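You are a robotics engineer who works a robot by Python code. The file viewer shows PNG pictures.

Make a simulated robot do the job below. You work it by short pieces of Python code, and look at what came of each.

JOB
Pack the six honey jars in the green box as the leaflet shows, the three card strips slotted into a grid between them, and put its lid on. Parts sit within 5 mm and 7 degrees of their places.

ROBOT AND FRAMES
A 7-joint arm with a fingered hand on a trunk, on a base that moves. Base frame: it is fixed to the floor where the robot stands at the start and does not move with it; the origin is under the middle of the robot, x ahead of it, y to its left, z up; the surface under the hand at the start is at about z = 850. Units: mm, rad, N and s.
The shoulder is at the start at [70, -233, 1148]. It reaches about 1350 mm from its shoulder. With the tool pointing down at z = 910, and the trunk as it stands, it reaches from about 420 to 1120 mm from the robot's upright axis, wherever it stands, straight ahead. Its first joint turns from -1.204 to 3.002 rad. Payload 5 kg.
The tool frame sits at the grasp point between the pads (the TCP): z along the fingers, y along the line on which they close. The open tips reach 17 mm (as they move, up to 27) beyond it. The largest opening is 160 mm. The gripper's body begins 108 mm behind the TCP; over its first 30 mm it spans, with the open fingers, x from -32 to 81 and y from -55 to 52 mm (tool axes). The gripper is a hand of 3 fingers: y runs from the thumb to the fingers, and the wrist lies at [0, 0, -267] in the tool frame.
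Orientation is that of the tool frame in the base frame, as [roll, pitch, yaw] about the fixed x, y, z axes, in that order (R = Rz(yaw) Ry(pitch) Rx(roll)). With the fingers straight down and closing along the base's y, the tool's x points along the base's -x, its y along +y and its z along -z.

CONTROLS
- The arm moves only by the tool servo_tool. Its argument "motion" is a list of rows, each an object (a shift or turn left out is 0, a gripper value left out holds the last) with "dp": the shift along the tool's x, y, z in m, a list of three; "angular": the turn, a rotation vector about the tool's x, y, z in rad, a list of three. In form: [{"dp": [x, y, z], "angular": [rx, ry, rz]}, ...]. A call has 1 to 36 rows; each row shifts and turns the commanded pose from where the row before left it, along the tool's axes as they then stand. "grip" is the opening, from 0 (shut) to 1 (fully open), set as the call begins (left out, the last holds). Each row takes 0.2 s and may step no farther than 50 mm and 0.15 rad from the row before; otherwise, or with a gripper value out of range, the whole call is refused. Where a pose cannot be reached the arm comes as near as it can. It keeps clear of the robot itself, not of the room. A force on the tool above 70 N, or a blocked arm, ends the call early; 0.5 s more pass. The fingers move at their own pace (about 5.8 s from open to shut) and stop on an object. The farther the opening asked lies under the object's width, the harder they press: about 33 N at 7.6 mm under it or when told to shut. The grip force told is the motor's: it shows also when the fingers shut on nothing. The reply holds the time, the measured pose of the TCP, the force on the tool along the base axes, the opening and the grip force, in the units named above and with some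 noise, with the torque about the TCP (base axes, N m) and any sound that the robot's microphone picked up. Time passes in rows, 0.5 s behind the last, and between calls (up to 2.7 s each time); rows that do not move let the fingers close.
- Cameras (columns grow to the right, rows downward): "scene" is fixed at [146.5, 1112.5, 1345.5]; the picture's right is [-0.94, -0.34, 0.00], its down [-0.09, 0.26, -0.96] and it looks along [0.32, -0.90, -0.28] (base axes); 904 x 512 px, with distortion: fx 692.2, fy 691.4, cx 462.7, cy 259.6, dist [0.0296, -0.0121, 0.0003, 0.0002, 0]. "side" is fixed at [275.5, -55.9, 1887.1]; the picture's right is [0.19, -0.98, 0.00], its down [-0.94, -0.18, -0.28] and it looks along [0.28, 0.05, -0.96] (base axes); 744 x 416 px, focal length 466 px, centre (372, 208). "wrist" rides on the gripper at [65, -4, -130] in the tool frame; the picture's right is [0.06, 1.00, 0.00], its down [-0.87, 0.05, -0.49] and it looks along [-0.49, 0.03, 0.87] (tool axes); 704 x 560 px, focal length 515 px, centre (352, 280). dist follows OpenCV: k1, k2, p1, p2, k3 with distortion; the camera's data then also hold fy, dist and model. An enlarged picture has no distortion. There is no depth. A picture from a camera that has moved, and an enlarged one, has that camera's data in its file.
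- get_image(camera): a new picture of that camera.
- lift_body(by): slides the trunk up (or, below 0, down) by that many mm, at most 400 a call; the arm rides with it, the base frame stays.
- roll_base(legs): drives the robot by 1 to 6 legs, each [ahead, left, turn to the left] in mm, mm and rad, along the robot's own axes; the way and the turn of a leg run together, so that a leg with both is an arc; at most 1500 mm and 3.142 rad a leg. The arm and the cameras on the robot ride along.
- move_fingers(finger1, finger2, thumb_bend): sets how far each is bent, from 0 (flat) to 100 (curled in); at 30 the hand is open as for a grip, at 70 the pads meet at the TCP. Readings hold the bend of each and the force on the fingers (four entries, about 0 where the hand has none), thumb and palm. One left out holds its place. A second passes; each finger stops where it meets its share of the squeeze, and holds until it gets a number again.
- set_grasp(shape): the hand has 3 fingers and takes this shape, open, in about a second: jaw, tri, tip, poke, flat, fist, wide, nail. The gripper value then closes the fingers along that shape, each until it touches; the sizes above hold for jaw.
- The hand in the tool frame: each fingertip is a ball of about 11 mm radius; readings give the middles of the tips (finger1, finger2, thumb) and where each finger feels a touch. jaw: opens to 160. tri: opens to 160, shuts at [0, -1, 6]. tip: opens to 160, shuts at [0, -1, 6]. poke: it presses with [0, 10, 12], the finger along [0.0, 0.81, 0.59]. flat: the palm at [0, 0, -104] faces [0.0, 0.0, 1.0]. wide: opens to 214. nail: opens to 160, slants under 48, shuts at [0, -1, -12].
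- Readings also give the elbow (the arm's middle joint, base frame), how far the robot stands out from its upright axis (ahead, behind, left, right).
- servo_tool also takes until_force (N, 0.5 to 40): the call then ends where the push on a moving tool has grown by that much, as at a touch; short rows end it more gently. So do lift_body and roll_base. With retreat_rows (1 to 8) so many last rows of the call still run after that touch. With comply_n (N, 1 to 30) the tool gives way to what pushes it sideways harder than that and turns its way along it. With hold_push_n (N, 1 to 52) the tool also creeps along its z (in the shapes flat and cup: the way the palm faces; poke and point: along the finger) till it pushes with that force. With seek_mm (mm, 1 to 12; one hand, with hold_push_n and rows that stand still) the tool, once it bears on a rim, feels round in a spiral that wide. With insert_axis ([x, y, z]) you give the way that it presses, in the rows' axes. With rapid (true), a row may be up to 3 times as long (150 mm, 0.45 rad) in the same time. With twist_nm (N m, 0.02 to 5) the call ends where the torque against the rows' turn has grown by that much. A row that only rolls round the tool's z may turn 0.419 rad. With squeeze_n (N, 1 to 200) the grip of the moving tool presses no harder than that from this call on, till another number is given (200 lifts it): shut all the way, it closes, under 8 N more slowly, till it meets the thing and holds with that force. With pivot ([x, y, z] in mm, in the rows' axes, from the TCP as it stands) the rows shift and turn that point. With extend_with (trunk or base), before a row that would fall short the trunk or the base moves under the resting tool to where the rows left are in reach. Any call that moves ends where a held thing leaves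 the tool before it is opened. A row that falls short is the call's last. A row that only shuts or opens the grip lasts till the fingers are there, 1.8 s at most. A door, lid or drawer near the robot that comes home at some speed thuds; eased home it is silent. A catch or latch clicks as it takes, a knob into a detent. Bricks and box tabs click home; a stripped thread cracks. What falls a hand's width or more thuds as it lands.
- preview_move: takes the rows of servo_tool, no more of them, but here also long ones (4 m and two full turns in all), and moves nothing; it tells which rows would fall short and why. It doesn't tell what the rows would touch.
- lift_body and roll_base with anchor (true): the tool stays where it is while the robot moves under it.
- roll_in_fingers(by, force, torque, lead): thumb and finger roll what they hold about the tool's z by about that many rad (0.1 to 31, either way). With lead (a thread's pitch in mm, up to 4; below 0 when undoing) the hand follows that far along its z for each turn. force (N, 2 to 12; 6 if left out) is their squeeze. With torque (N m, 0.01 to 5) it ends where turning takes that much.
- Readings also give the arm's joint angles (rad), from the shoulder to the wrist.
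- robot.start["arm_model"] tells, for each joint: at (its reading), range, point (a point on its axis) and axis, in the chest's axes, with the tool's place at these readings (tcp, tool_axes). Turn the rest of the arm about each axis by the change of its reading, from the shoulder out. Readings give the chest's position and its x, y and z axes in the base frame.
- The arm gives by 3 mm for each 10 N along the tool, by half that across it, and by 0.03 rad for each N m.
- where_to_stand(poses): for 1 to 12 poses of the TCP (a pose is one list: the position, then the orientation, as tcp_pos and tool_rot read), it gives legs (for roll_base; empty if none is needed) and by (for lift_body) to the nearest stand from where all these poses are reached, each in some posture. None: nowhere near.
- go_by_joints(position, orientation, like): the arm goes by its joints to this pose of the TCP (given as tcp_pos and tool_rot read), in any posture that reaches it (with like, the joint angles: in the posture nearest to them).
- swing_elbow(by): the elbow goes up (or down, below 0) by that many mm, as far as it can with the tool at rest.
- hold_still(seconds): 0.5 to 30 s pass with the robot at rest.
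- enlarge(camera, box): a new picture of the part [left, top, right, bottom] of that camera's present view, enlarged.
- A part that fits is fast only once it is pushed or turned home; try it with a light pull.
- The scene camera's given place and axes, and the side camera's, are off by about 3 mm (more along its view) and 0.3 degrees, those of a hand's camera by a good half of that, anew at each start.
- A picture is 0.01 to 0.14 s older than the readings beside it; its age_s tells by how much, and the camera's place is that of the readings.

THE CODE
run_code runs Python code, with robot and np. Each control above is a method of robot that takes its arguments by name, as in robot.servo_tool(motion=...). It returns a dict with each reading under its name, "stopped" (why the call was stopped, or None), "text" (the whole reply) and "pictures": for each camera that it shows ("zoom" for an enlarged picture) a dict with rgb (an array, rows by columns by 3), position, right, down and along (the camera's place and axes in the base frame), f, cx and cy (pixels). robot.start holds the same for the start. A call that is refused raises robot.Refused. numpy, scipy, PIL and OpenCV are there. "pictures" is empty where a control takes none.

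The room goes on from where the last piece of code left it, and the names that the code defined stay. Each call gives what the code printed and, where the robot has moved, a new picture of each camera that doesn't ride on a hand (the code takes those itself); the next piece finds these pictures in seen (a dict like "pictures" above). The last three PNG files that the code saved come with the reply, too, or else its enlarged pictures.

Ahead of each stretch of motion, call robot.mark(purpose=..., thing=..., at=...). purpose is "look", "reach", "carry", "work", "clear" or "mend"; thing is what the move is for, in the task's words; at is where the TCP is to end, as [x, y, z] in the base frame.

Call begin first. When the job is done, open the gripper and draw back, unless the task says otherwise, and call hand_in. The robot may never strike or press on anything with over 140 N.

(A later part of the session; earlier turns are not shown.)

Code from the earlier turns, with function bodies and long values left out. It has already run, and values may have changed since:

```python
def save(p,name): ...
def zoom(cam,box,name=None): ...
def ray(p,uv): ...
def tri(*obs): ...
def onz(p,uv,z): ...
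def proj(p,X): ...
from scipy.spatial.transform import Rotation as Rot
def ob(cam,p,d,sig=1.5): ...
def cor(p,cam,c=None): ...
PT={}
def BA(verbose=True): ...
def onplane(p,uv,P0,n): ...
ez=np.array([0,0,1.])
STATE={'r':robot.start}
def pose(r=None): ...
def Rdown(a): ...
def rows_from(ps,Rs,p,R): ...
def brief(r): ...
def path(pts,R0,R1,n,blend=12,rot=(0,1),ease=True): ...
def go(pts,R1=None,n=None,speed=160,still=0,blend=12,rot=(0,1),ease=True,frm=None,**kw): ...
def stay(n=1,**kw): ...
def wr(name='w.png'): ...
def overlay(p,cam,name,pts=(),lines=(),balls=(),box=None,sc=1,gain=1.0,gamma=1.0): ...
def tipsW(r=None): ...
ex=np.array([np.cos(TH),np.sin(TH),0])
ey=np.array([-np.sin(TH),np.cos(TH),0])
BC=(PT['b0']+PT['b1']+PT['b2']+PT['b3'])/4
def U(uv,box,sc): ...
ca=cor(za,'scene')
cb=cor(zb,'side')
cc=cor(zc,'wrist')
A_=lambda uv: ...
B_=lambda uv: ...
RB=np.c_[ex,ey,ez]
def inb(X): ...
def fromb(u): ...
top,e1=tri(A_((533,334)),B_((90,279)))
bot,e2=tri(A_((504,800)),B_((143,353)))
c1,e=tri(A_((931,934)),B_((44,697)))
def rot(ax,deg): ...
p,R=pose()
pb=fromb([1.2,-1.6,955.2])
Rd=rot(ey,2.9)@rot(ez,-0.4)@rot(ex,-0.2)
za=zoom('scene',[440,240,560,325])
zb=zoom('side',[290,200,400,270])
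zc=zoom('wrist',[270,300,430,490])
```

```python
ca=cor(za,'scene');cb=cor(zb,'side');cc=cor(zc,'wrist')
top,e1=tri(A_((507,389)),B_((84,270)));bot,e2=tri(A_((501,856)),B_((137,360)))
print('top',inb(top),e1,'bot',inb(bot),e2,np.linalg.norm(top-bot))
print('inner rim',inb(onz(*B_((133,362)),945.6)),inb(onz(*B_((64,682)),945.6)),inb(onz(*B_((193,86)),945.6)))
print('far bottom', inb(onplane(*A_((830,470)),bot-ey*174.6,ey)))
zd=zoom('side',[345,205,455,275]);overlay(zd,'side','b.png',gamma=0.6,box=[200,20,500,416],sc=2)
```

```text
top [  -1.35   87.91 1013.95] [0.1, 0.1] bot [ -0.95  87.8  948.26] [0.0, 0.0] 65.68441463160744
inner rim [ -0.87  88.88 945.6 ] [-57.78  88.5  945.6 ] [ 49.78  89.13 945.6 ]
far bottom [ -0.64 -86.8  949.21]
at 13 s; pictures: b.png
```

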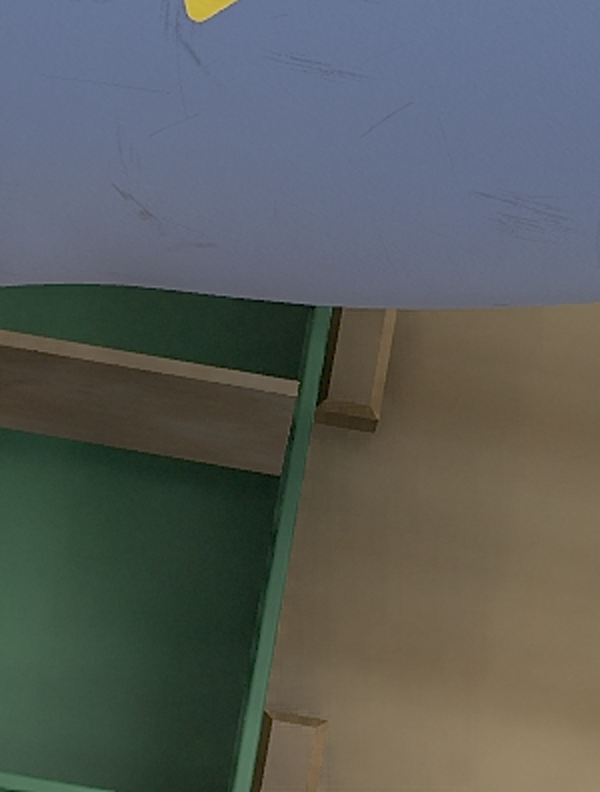

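```python
p,R=pose()
r=go([p+[0,0,-84.0]],rot(ey,0.3)@R,n=17,ease=False,until_force=2.0)
za=zoom('scene',[440,270,560,355]);overlay(za,'scene','a.png',gamma=0.5)
zb=zoom('side',[295,200,410,290]);overlay(zb,'side','b.png',gamma=0.6,sc=2)
pw5=wr(None);overlay(pw5,'wrist','c.png',gamma=0.7)
```

```text
t 17.2 stop None p [469.9  23.9 927.1] head -89.32 zaxis [-0.0496, -0.0016, -0.9988] F [0.2, -0.4, 0.4] M [0.03, 0.01, 0.02] w 0.3 ff 11.3
   tips [[15.4, 9.9, 5.8], [-15.1, 10.4, 5.6], [0.0, -10.5, 3.6]] forces [5.1, 5.0, 0.1, 0.1, 10.1, 0.0] q [2.234, 0.297, -1.922, 2.337, -1.012, 0.407, 0.452]
    touch: [[14.7, 2.1, 3.9], [-15.4, 2.7, 5.5], [-0.2, -1.4, 4.7]]
at 17 s; pictures: scene, side, a.png, b.png, c.png
```

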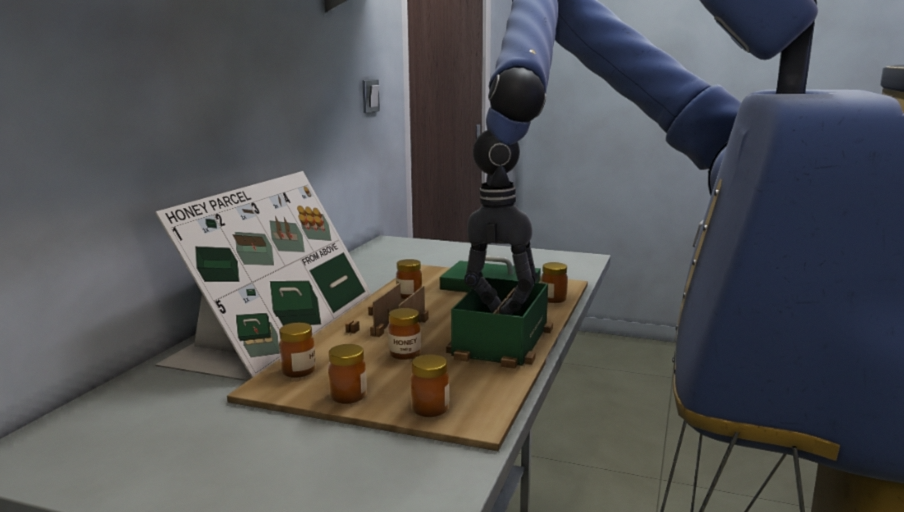

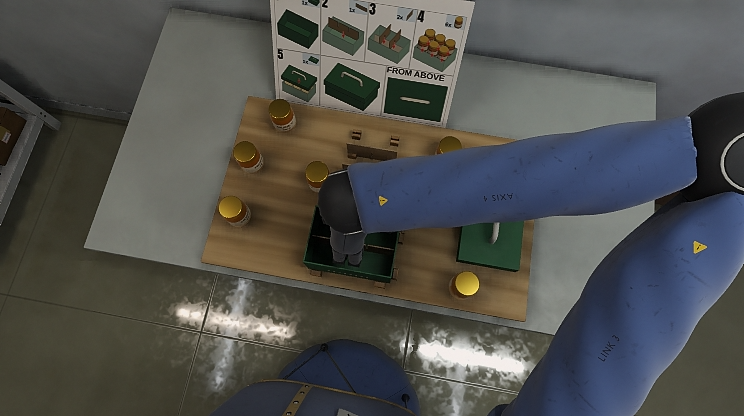

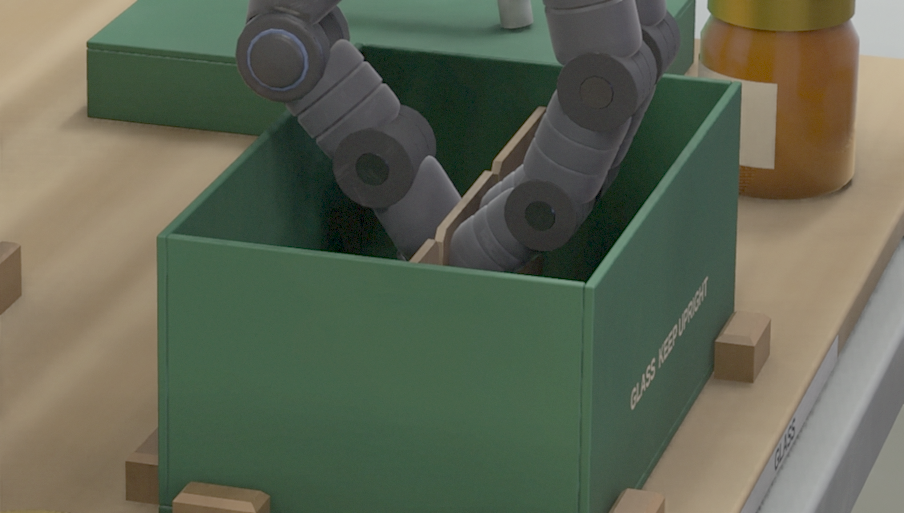

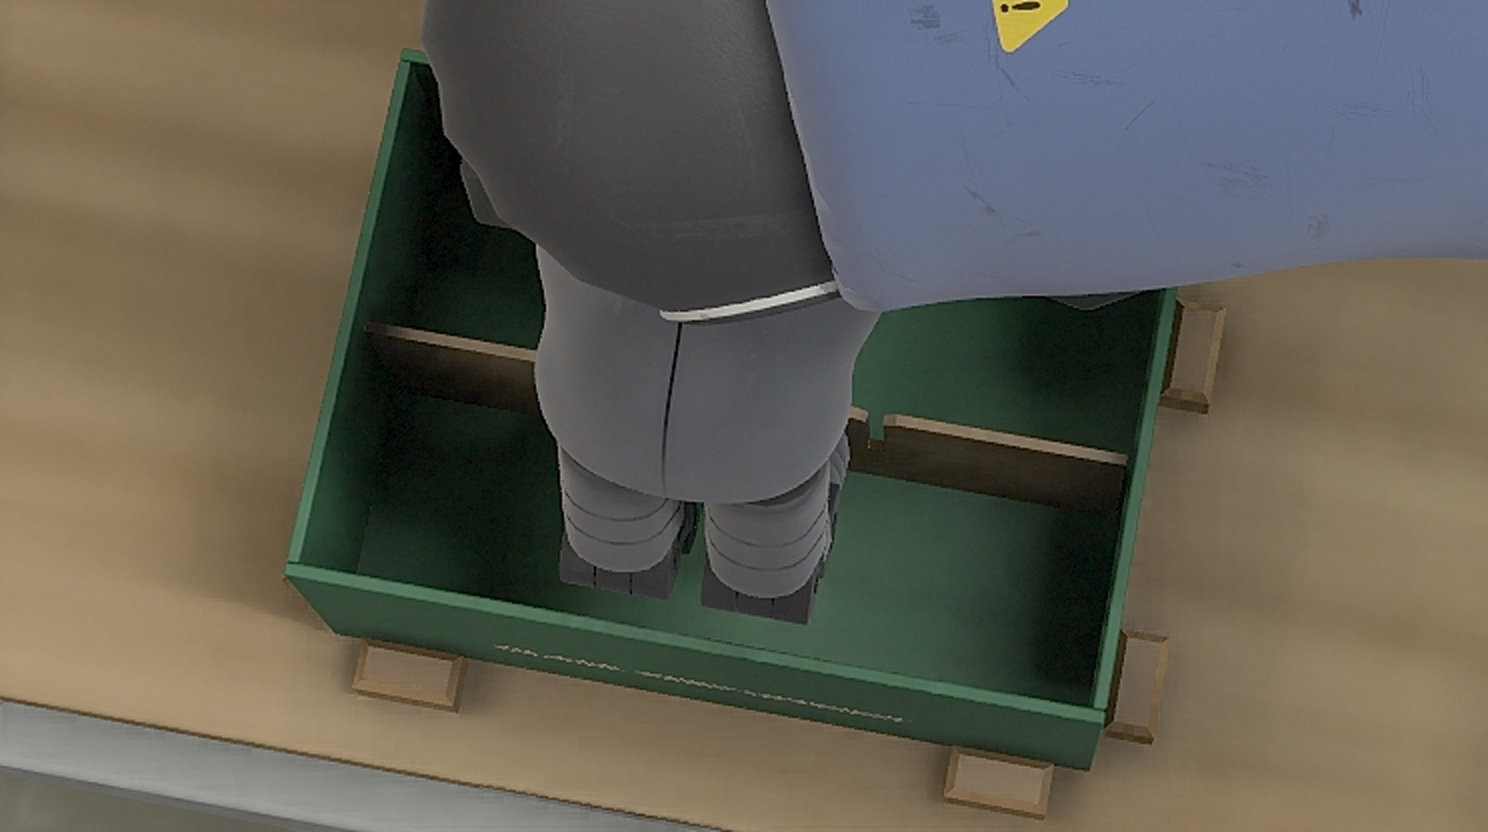

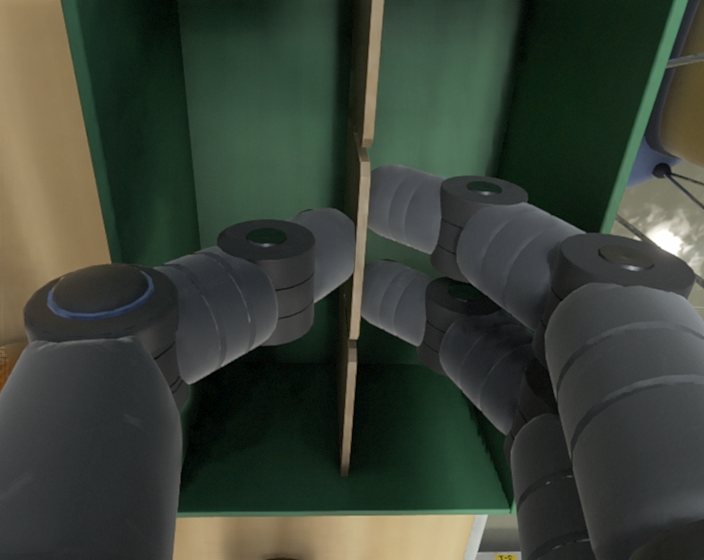

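```python
ca=cor(za,'scene');cb=cor(zb,'side')
X,e=tri((ca,(541,107)),(cb,(1127/2,459.5/2)));print('top -y',inb(X),e)
for uv in [(1127,459.5),(900,418.5),(530,355),(366,327)]: print('top',inb(onz(cb,np.array(uv)/2,X[2])))
for uv in [(850,473),(1050,506),(530,412)]: print('bot near face',inb(onz(cb,np.array(uv)/2,X[2]-65.4)))
r=robot.servo_tool(motion=[{'dp':(pose()[1].T@[0,0,-0.0004]).tolist()}]*2+[{'dp':[0,0,0]}]*3,until_force=2.0);STATE['r']=r;brief(r);print(r.get('mean force'))
```

```text
top -y [ -0.14 -86.41 932.02] [0.3, 0.3]
top [ -0.46 -86.47 932.02]
top [ -0.24 -34.67 932.02]
top [ -0.63  50.23 932.02]
top [ -0.84  88.09 932.02]
bot near face [ -2.06 -22.36 866.62]
bot near face [ -1.48 -70.87 866.62]
bot near face [ -1.01  56.12 866.62]
t 18.2 stop stopped in row 2: the force on the tool changed by as much as was asked; the commanded pose now lies on the row's line, as far along as the tool got p [470.2  23.5 926.8] head -89.32 zaxis [-0.0496, -0.0016, -0.9988] F [-0.1, 0.1, -0.5] M [-0.01, 0.0, 0.02] w 0.3 ff 11.6
   tips [[15.4, 9.9, 5.8], [-15.1, 10.4, 5.6], [0.0, -10.5, 3.6]] forces [5.3, 5.0, 0.0, 0.0, 10.4, 0.0] q [2.234, 0.298, -1.922, 2.337, -1.012, 0.405, 0.45]
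    touch: [[14.8, 1.5, 3.7], [-14.5, 1.3, 4.9], [-0.7, -1.6, 4.6]]
None
at 18 s; pictures: scene, side
```

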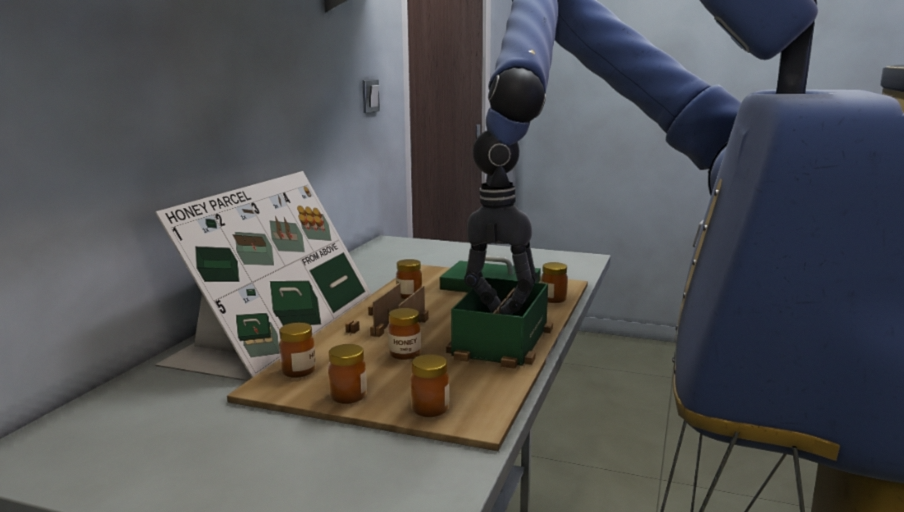

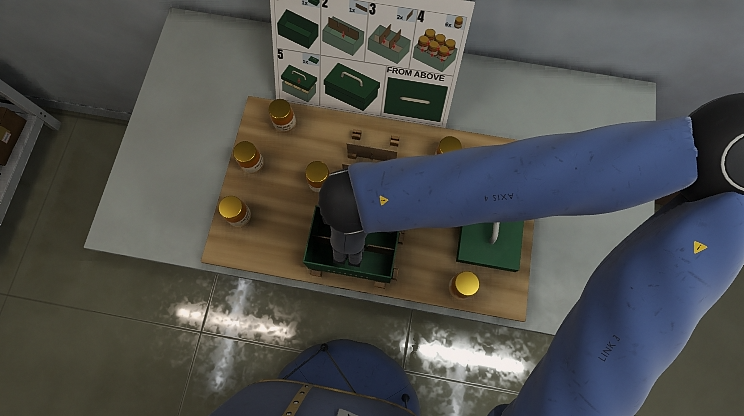

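```python
robot.mark(purpose='clear',thing='long card strip',at=[470,23.5,927])
r=stay(1,grip=14/160)
pw5=wr(None);overlay(pw5,'wrist','c.png',gamma=0.7)
```

```text
t 19.4 stop None p [469.6  24.2 926.7] head -89.32 zaxis [-0.0496, -0.0016, -0.9988] F [-1.1, 0.1, -0.9] M [0.04, 0.0, -0.01] w 14.6 ff 0.1
   tips [[14.4, 16.8, 6.6], [-15.1, 16.8, 6.3], [0.5, -17.8, 5.2]] forces [0.0, 0.0, 0.0, 0.1, 0.0, 0.0] q [2.232, 0.297, -1.92, 2.337, -1.012, 0.405, 0.452]
at 19 s; pictures: scene, side, c.png
```

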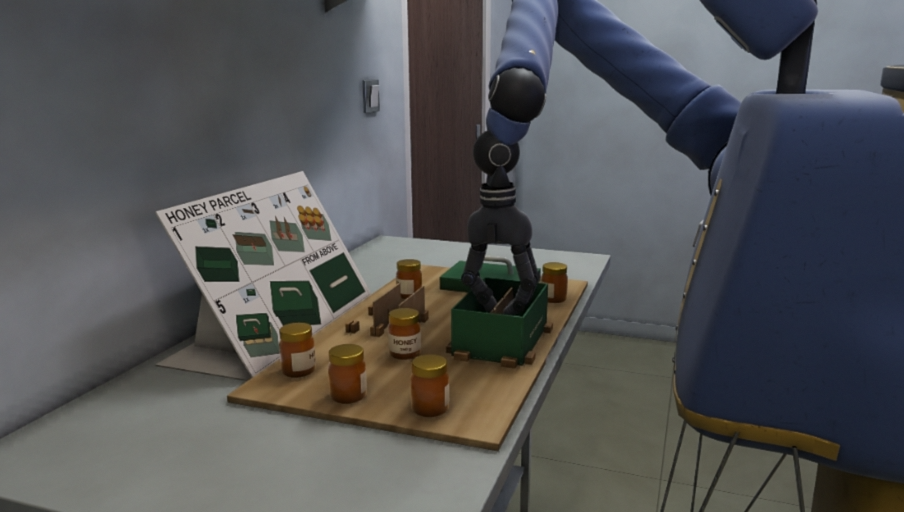

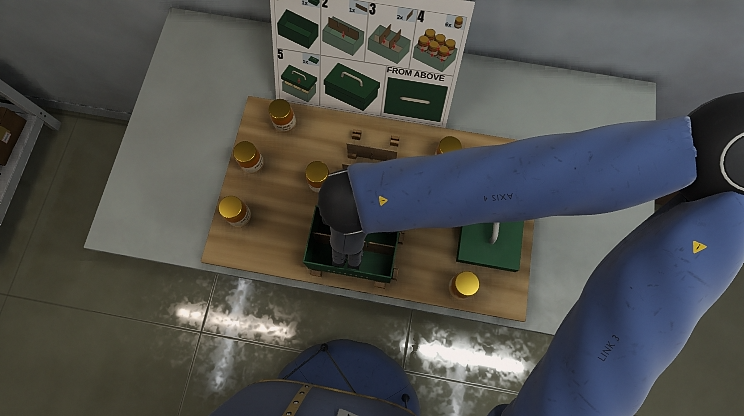

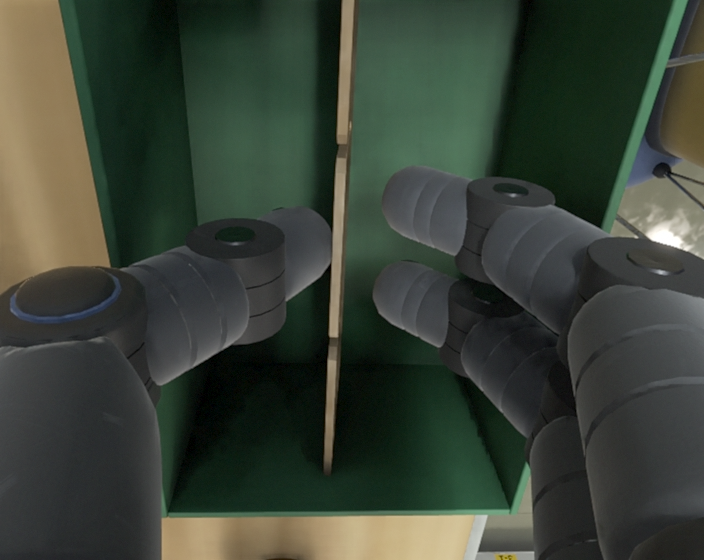

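```python
robot.mark(purpose='mend',thing='long card strip',at=[469.3,23.5,927])
R=pose()[1]
r=robot.servo_tool(motion=[{'dp':(R.T@[-0.00035,0,0]).tolist()}]*2+[{'dp':[0,0,0]}]*5,grip=6/160);STATE['r']=r;brief(r)
pw5=wr(None);overlay(pw5,'wrist','c.png',gamma=0.7)
zc=zoom('wrist',[290,160,430,330]);overlay(zc,'wrist','b.png',gamma=0.7)
```

```text
t 21.6 stop None p [469.4  23.7 926.8] head -89.32 zaxis [-0.0496, -0.0016, -0.9988] F [0.2, 0.0, 0.6] M [0.0, -0.03, 0.02] w 6.6 ff 0.1
   tips [[16.0, 13.6, 6.4], [-15.3, 14.3, 5.3], [0.0, -14.9, 4.9]] forces [0.0, 0.0, 0.0, 0.1, 0.0, 0.1] q [2.234, 0.297, -1.92, 2.339, -1.012, 0.405, 0.452]
at 22 s; pictures: scene, side, c.png, b.png
```

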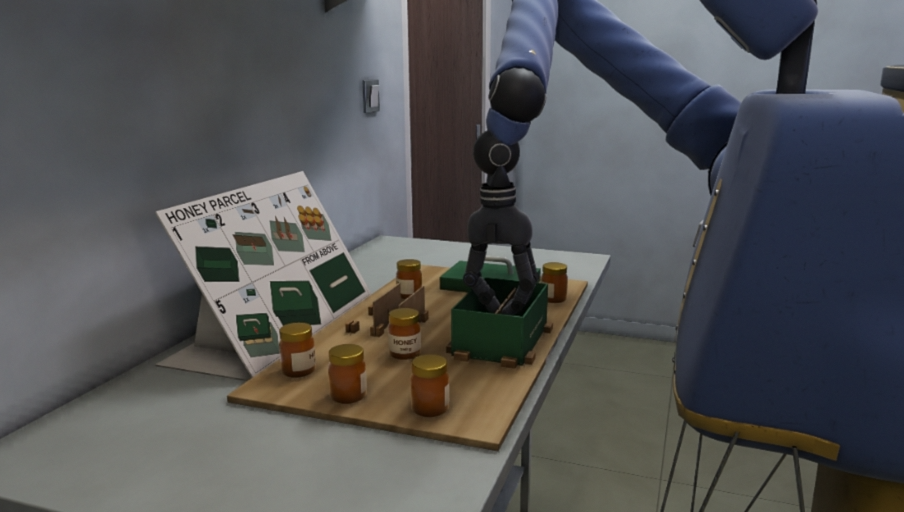

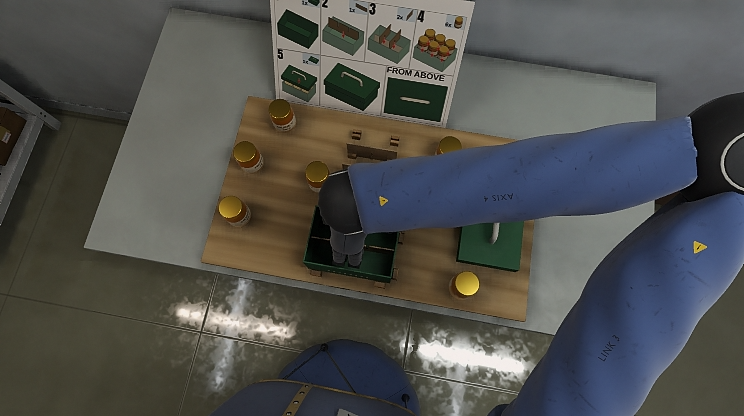

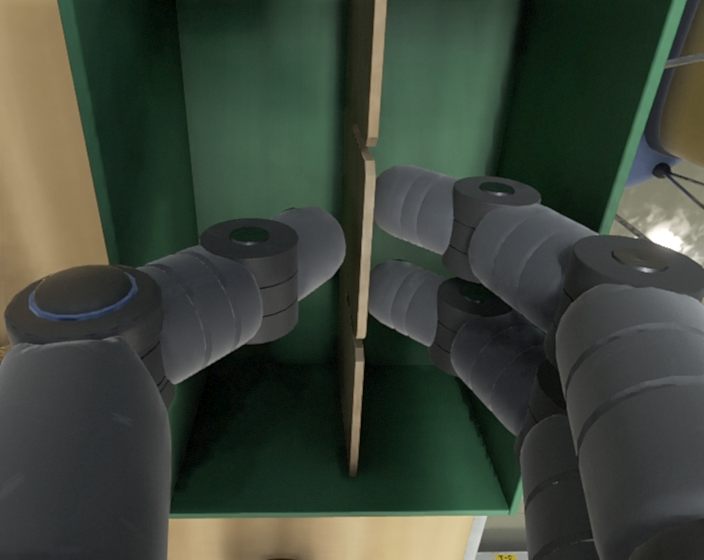

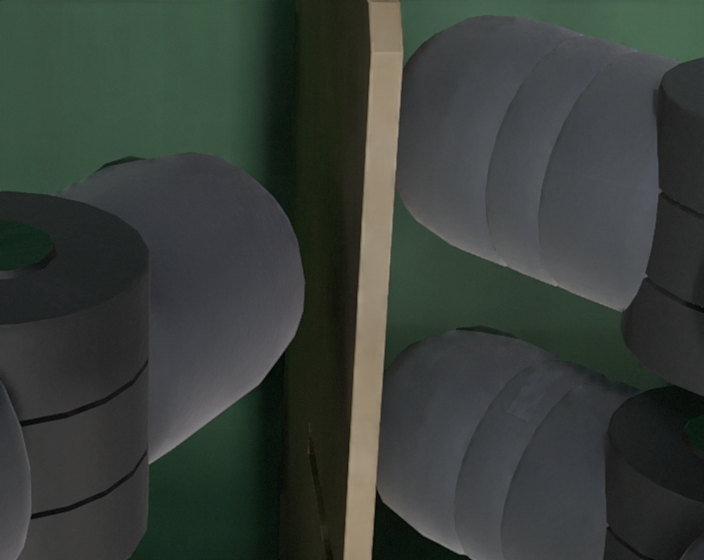

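```python
zb=zoom('side',[295,215,410,280]);overlay(zb,'side','b.png',gamma=0.5,sc=2)
zc=zoom('wrist',[280,0,450,160]);overlay(zc,'wrist','c.png',gamma=0.55)
zd=zoom('wrist',[160,300,530,530]);overlay(zd,'wrist','a.png',gamma=0.55,sc=2)
```

```text
at 22 s; pictures: b.png, c.png, a.png
```

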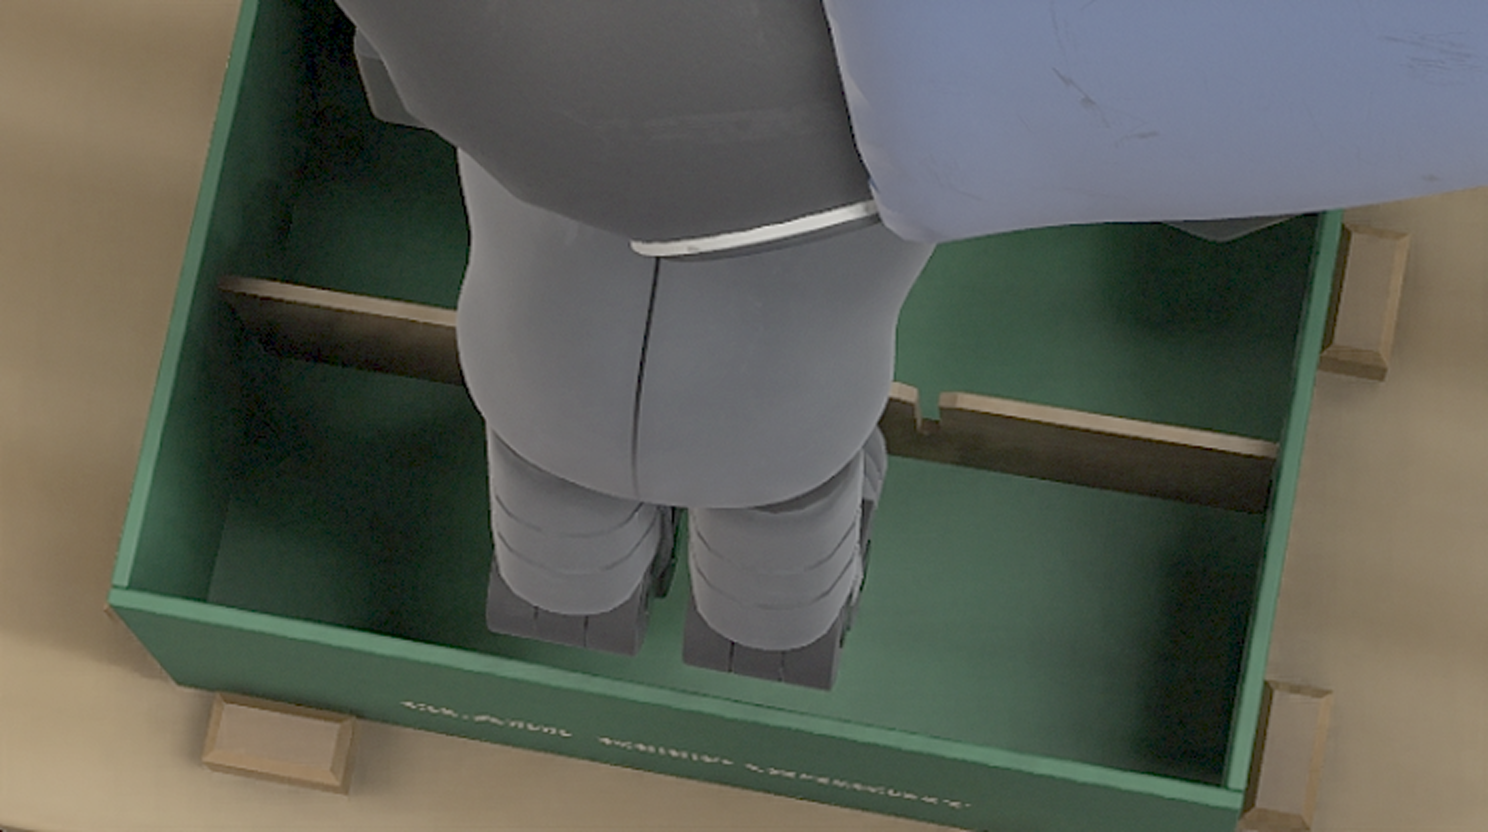

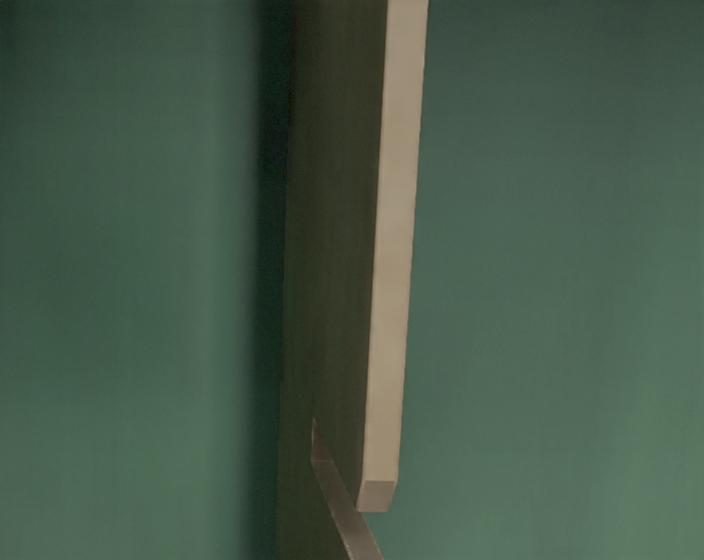

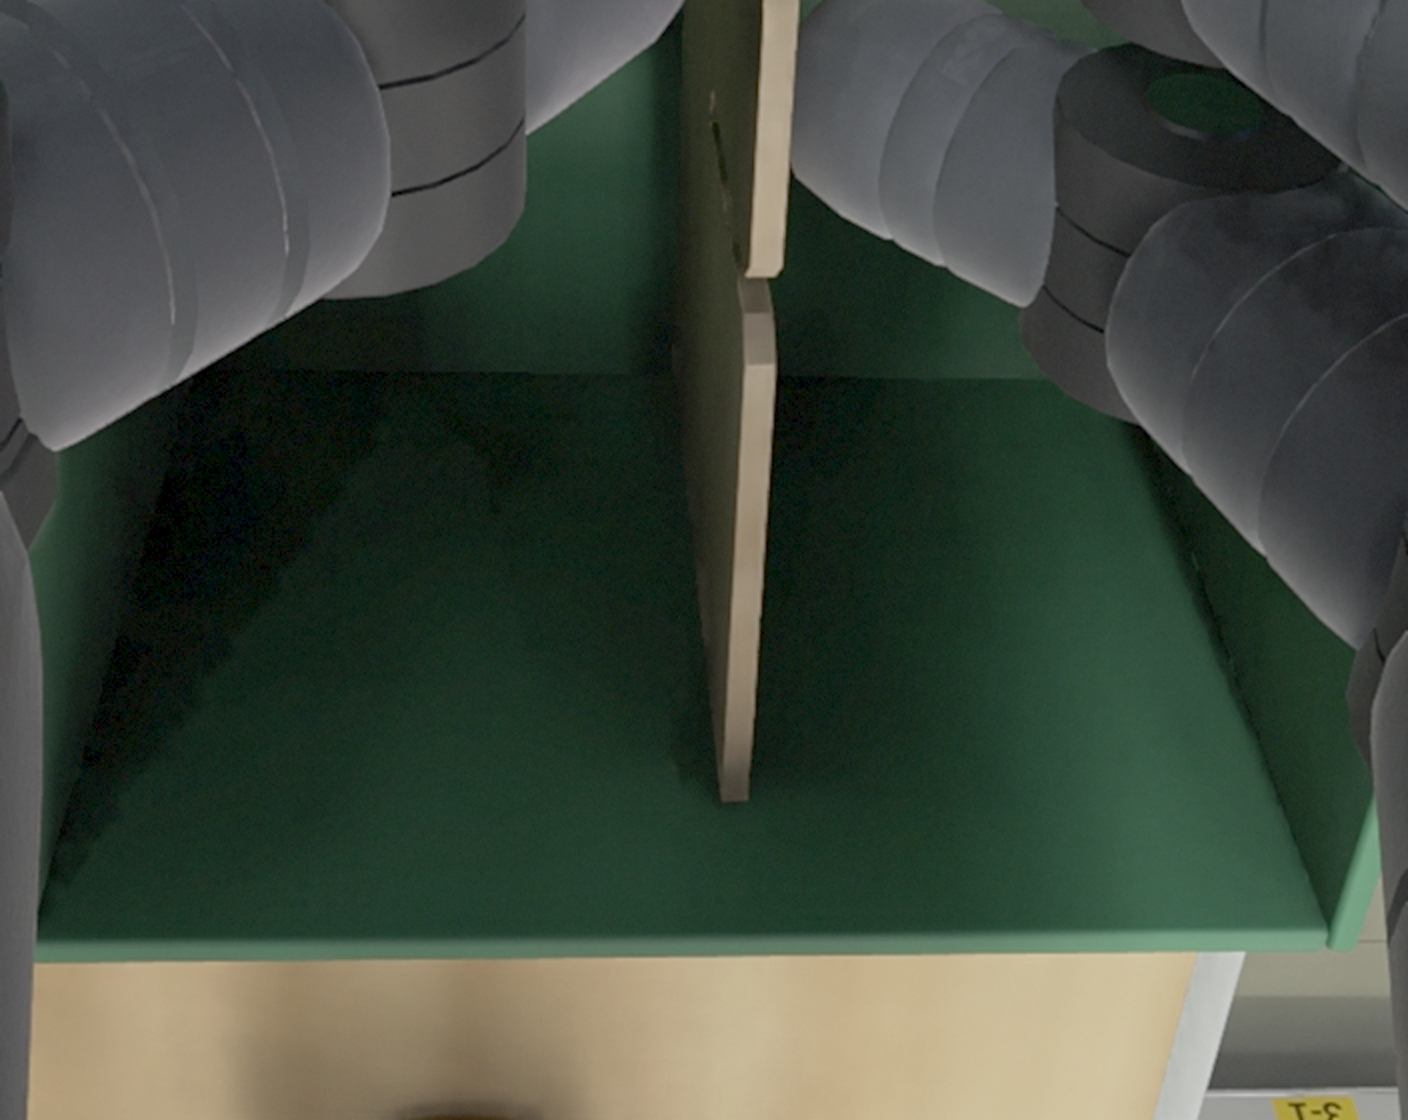

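```python
cb=cor(zb,'side');cc=cor(zc,'wrist');cd=cor(zd,'wrist')
for uv in [(1275,450.5),(960,400.5),(450,317),(222,283)]: print('top',inb(onz(cb,np.array(uv)/2,931.3)))
for uv in [(900,457),(1150,497),(450,382)]: print('bot near face',inb(onz(cb,np.array(uv)/2,865.9)))
for uv in [(387,2),(365,480)]: print('w top far face',inb(onz(cc,uv,930.2)))
for uv in [(294,2),(277,550)]: print('w bot far face',inb(onz(cc,uv,865)))
print(inb(onz(cd,(721/2,400),930.2)),inb(onz(cd,(672/2,365/2),865)))
print('rim inner corners',inb(onz(cd,(36/2,937/2),945.2)),inb(onz(cd,(1329/2,932/2),945.2)),'floor corners',inb(onz(cd,(196/2,369/2),865)),inb(onz(cd,(1122/2,380/2),865)))
```

```text
top [ -1.33 -86.74 931.3 ]
top [ -2.23 -35.01 931.3 ]
top [ -3.29  49.37 931.3 ]
top [ -4.31  87.21 931.3 ]
bot near face [ -0.63 -23.69 865.9 ]
bot near face [  0.11 -67.5  865.9 ]
bot near face [ -1.43  55.7  865.9 ]
w top far face [  0.57 -62.19 930.2 ]
w top far face [ -0.22 -32.36 930.2 ]
w bot far face [  3.1  -60.63 865.  ]
w bot far face [  2.15  -8.15 865.  ]
[ -2.16  91.24 930.2 ] [  0.67  90.4  865.  ]
rim inner corners [ 58.51  89.93 945.2 ] [-57.5   91.51 945.2 ] floor corners [ 59.21  91.72 865.  ] [-56.89  92.13 865.  ]
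at 22 s; pictures: none, as the robot has not moved
```

```python
R=pose()[1]
r=robot.servo_tool(motion=[{'dp':(R.T@[0.0003,0,0]).tolist()}]*3+[{'dp':[0,0,0]}]*5);STATE['r']=r;brief(r)
zc=zoom('wrist',[280,0,450,160]);overlay(zc,'wrist','c.png',gamma=0.55)
ze=zoom('wrist',[290,160,430,330]);overlay(ze,'wrist','b.png',gamma=0.7)
```

```text
t 23.3 stop None p [470.1  23.7 926.8] head -89.32 zaxis [-0.0496, -0.0016, -0.9988] F [0.4, -0.5, 0.1] M [0.01, 0.01, 0.0] w 6.6 ff 0.1
   tips [[16.0, 13.6, 6.4], [-15.3, 14.3, 5.3], [0.0, -14.9, 4.9]] forces [0.0, 0.0, 0.0, 0.0, 0.0, 0.1] q [2.232, 0.297, -1.92, 2.337, -1.014, 0.405, 0.45]
at 23 s; pictures: scene, side, c.png, b.png
```

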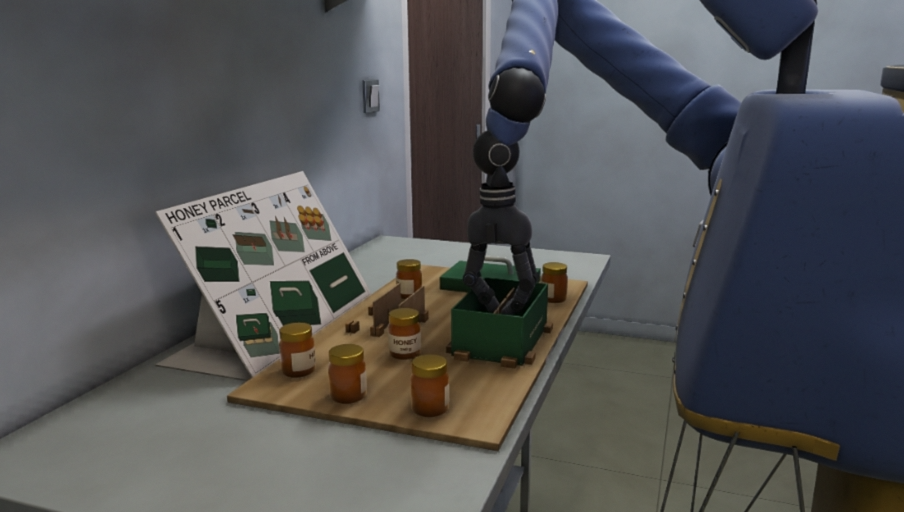

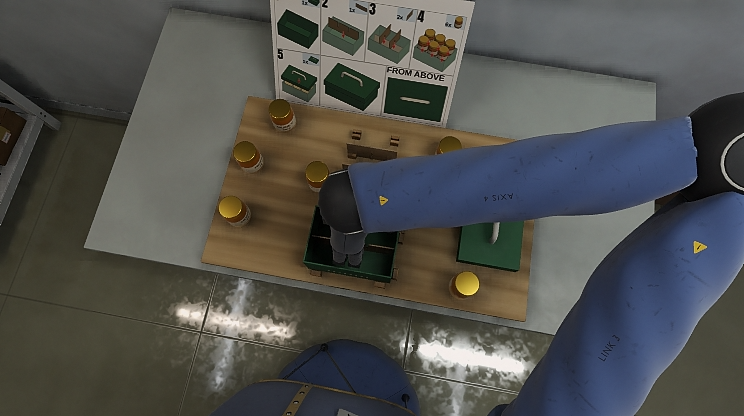

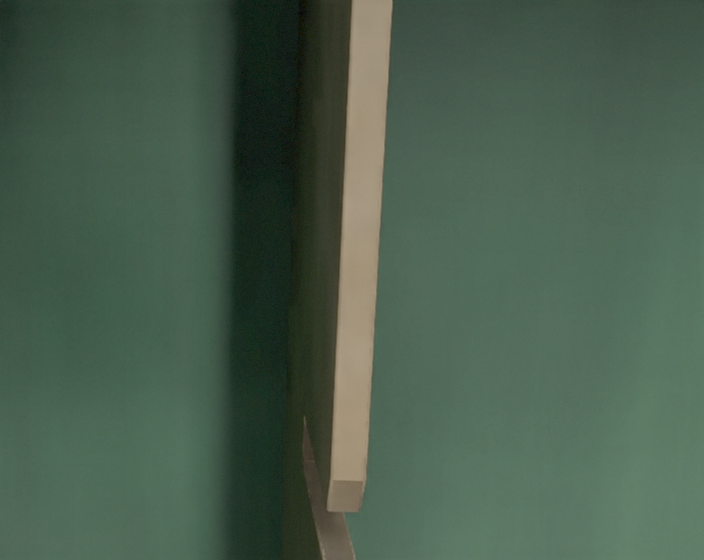

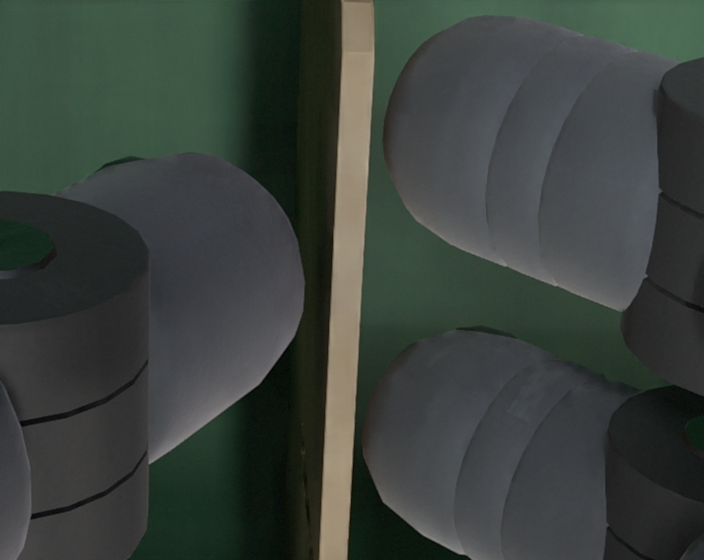

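```python
robot.mark(purpose='clear',thing='long card strip',at=[470,23.5,927])
r=stay(1,grip=14/160)
zc=zoom('wrist',[280,0,450,160]);overlay(zc,'wrist','c.png',gamma=0.55)
ze=zoom('wrist',[290,160,430,330]);overlay(ze,'wrist','b.png',gamma=0.7)
```

```text
t 23.9 stop None p [470.1  23.7 926.8] head -89.32 zaxis [-0.0496, -0.0016, -0.9988] F [-0.5, 0.7, -0.2] M [0.0, -0.02, 0.03] w 13.7 ff 0.1
   tips [[14.9, 17.1, 5.9], [-15.4, 17.1, 5.6], [-0.9, -18.1, 5.3]] forces [0.1, 0.0, 0.0, 0.0, 0.0, 0.0] q [2.232, 0.297, -1.92, 2.337, -1.014, 0.405, 0.45]
at 24 s; pictures: scene, side, c.png, b.png
```

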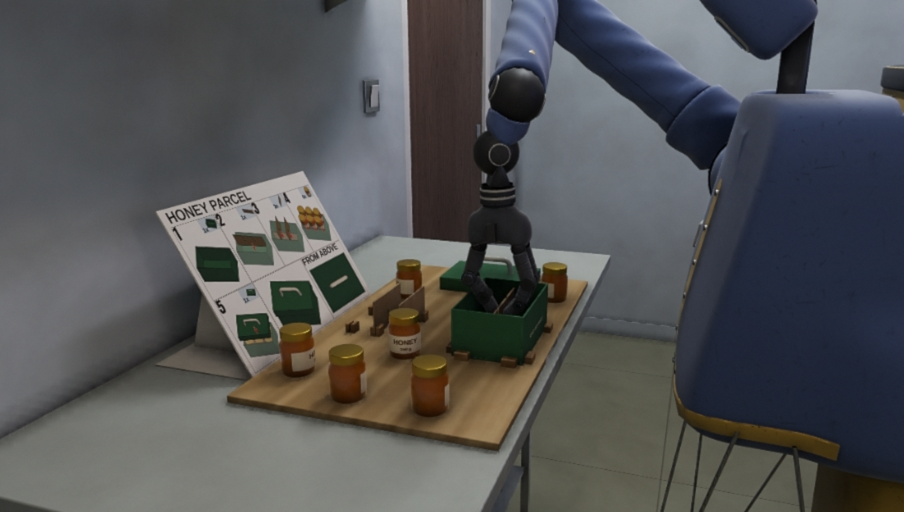

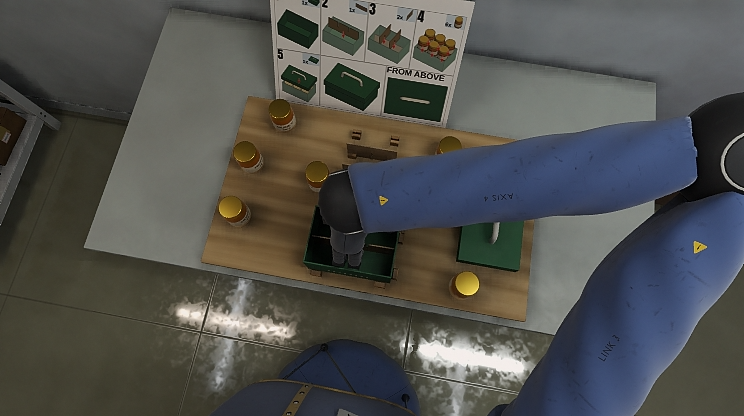

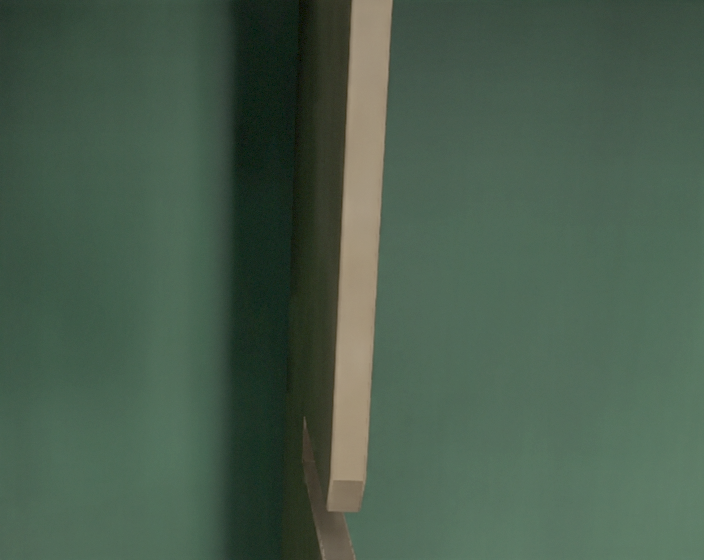

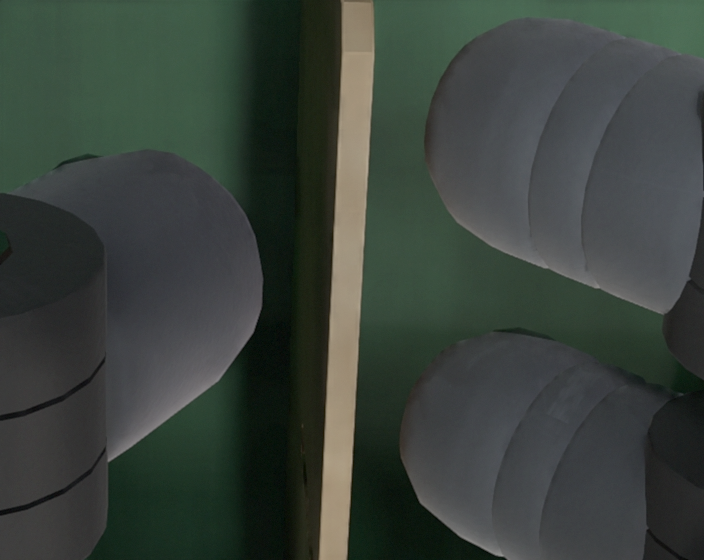

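```python
p,R=pose();RS=R.copy()
S2=(PT['s2p']+PT['s2m'])/2;S1=(PT['s1p']+PT['s1m'])/2
robot.mark(purpose='reach',thing='first short card strip',at=[S2[0],S2[1],923.5])
r=go([[p[0],p[1],995],[S2[0],S2[1],995],[S2[0],S2[1],923.5]],RS,n=16,blend=12)
pw6=wr(None);overlay(pw6,'wrist','c.png',gamma=0.7,pts=[PT['s2p'],PT['s2m'],PT['s1m']])
zb=zoom('side',[295,200,410,290]);overlay(zb,'side','b.png',gamma=0.6,sc=2)
za=zoom('scene',[440,270,560,355]);overlay(za,'scene','a.png',gamma=0.5)
```

```text
t 27.5 stop None p [642.1  26.6 923.6] head -89.27 zaxis [-0.0565, -0.0047, -0.9984] F [-0.1, 0.4, 0.9] M [0.0, 0.0, 0.0] w 13.9 ff 0.1
   tips [[14.9, 17.1, 5.9], [-15.3, 18.2, 5.2], [-0.9, -18.1, 5.3]] forces [0.0, 0.1, 0.0, 0.1, 0.0, 0.0] q [2.194, 0.271, -2.066, 1.977, -1.051, 0.482, 0.086]
at 28 s; pictures: scene, side, c.png, b.png, a.png
```

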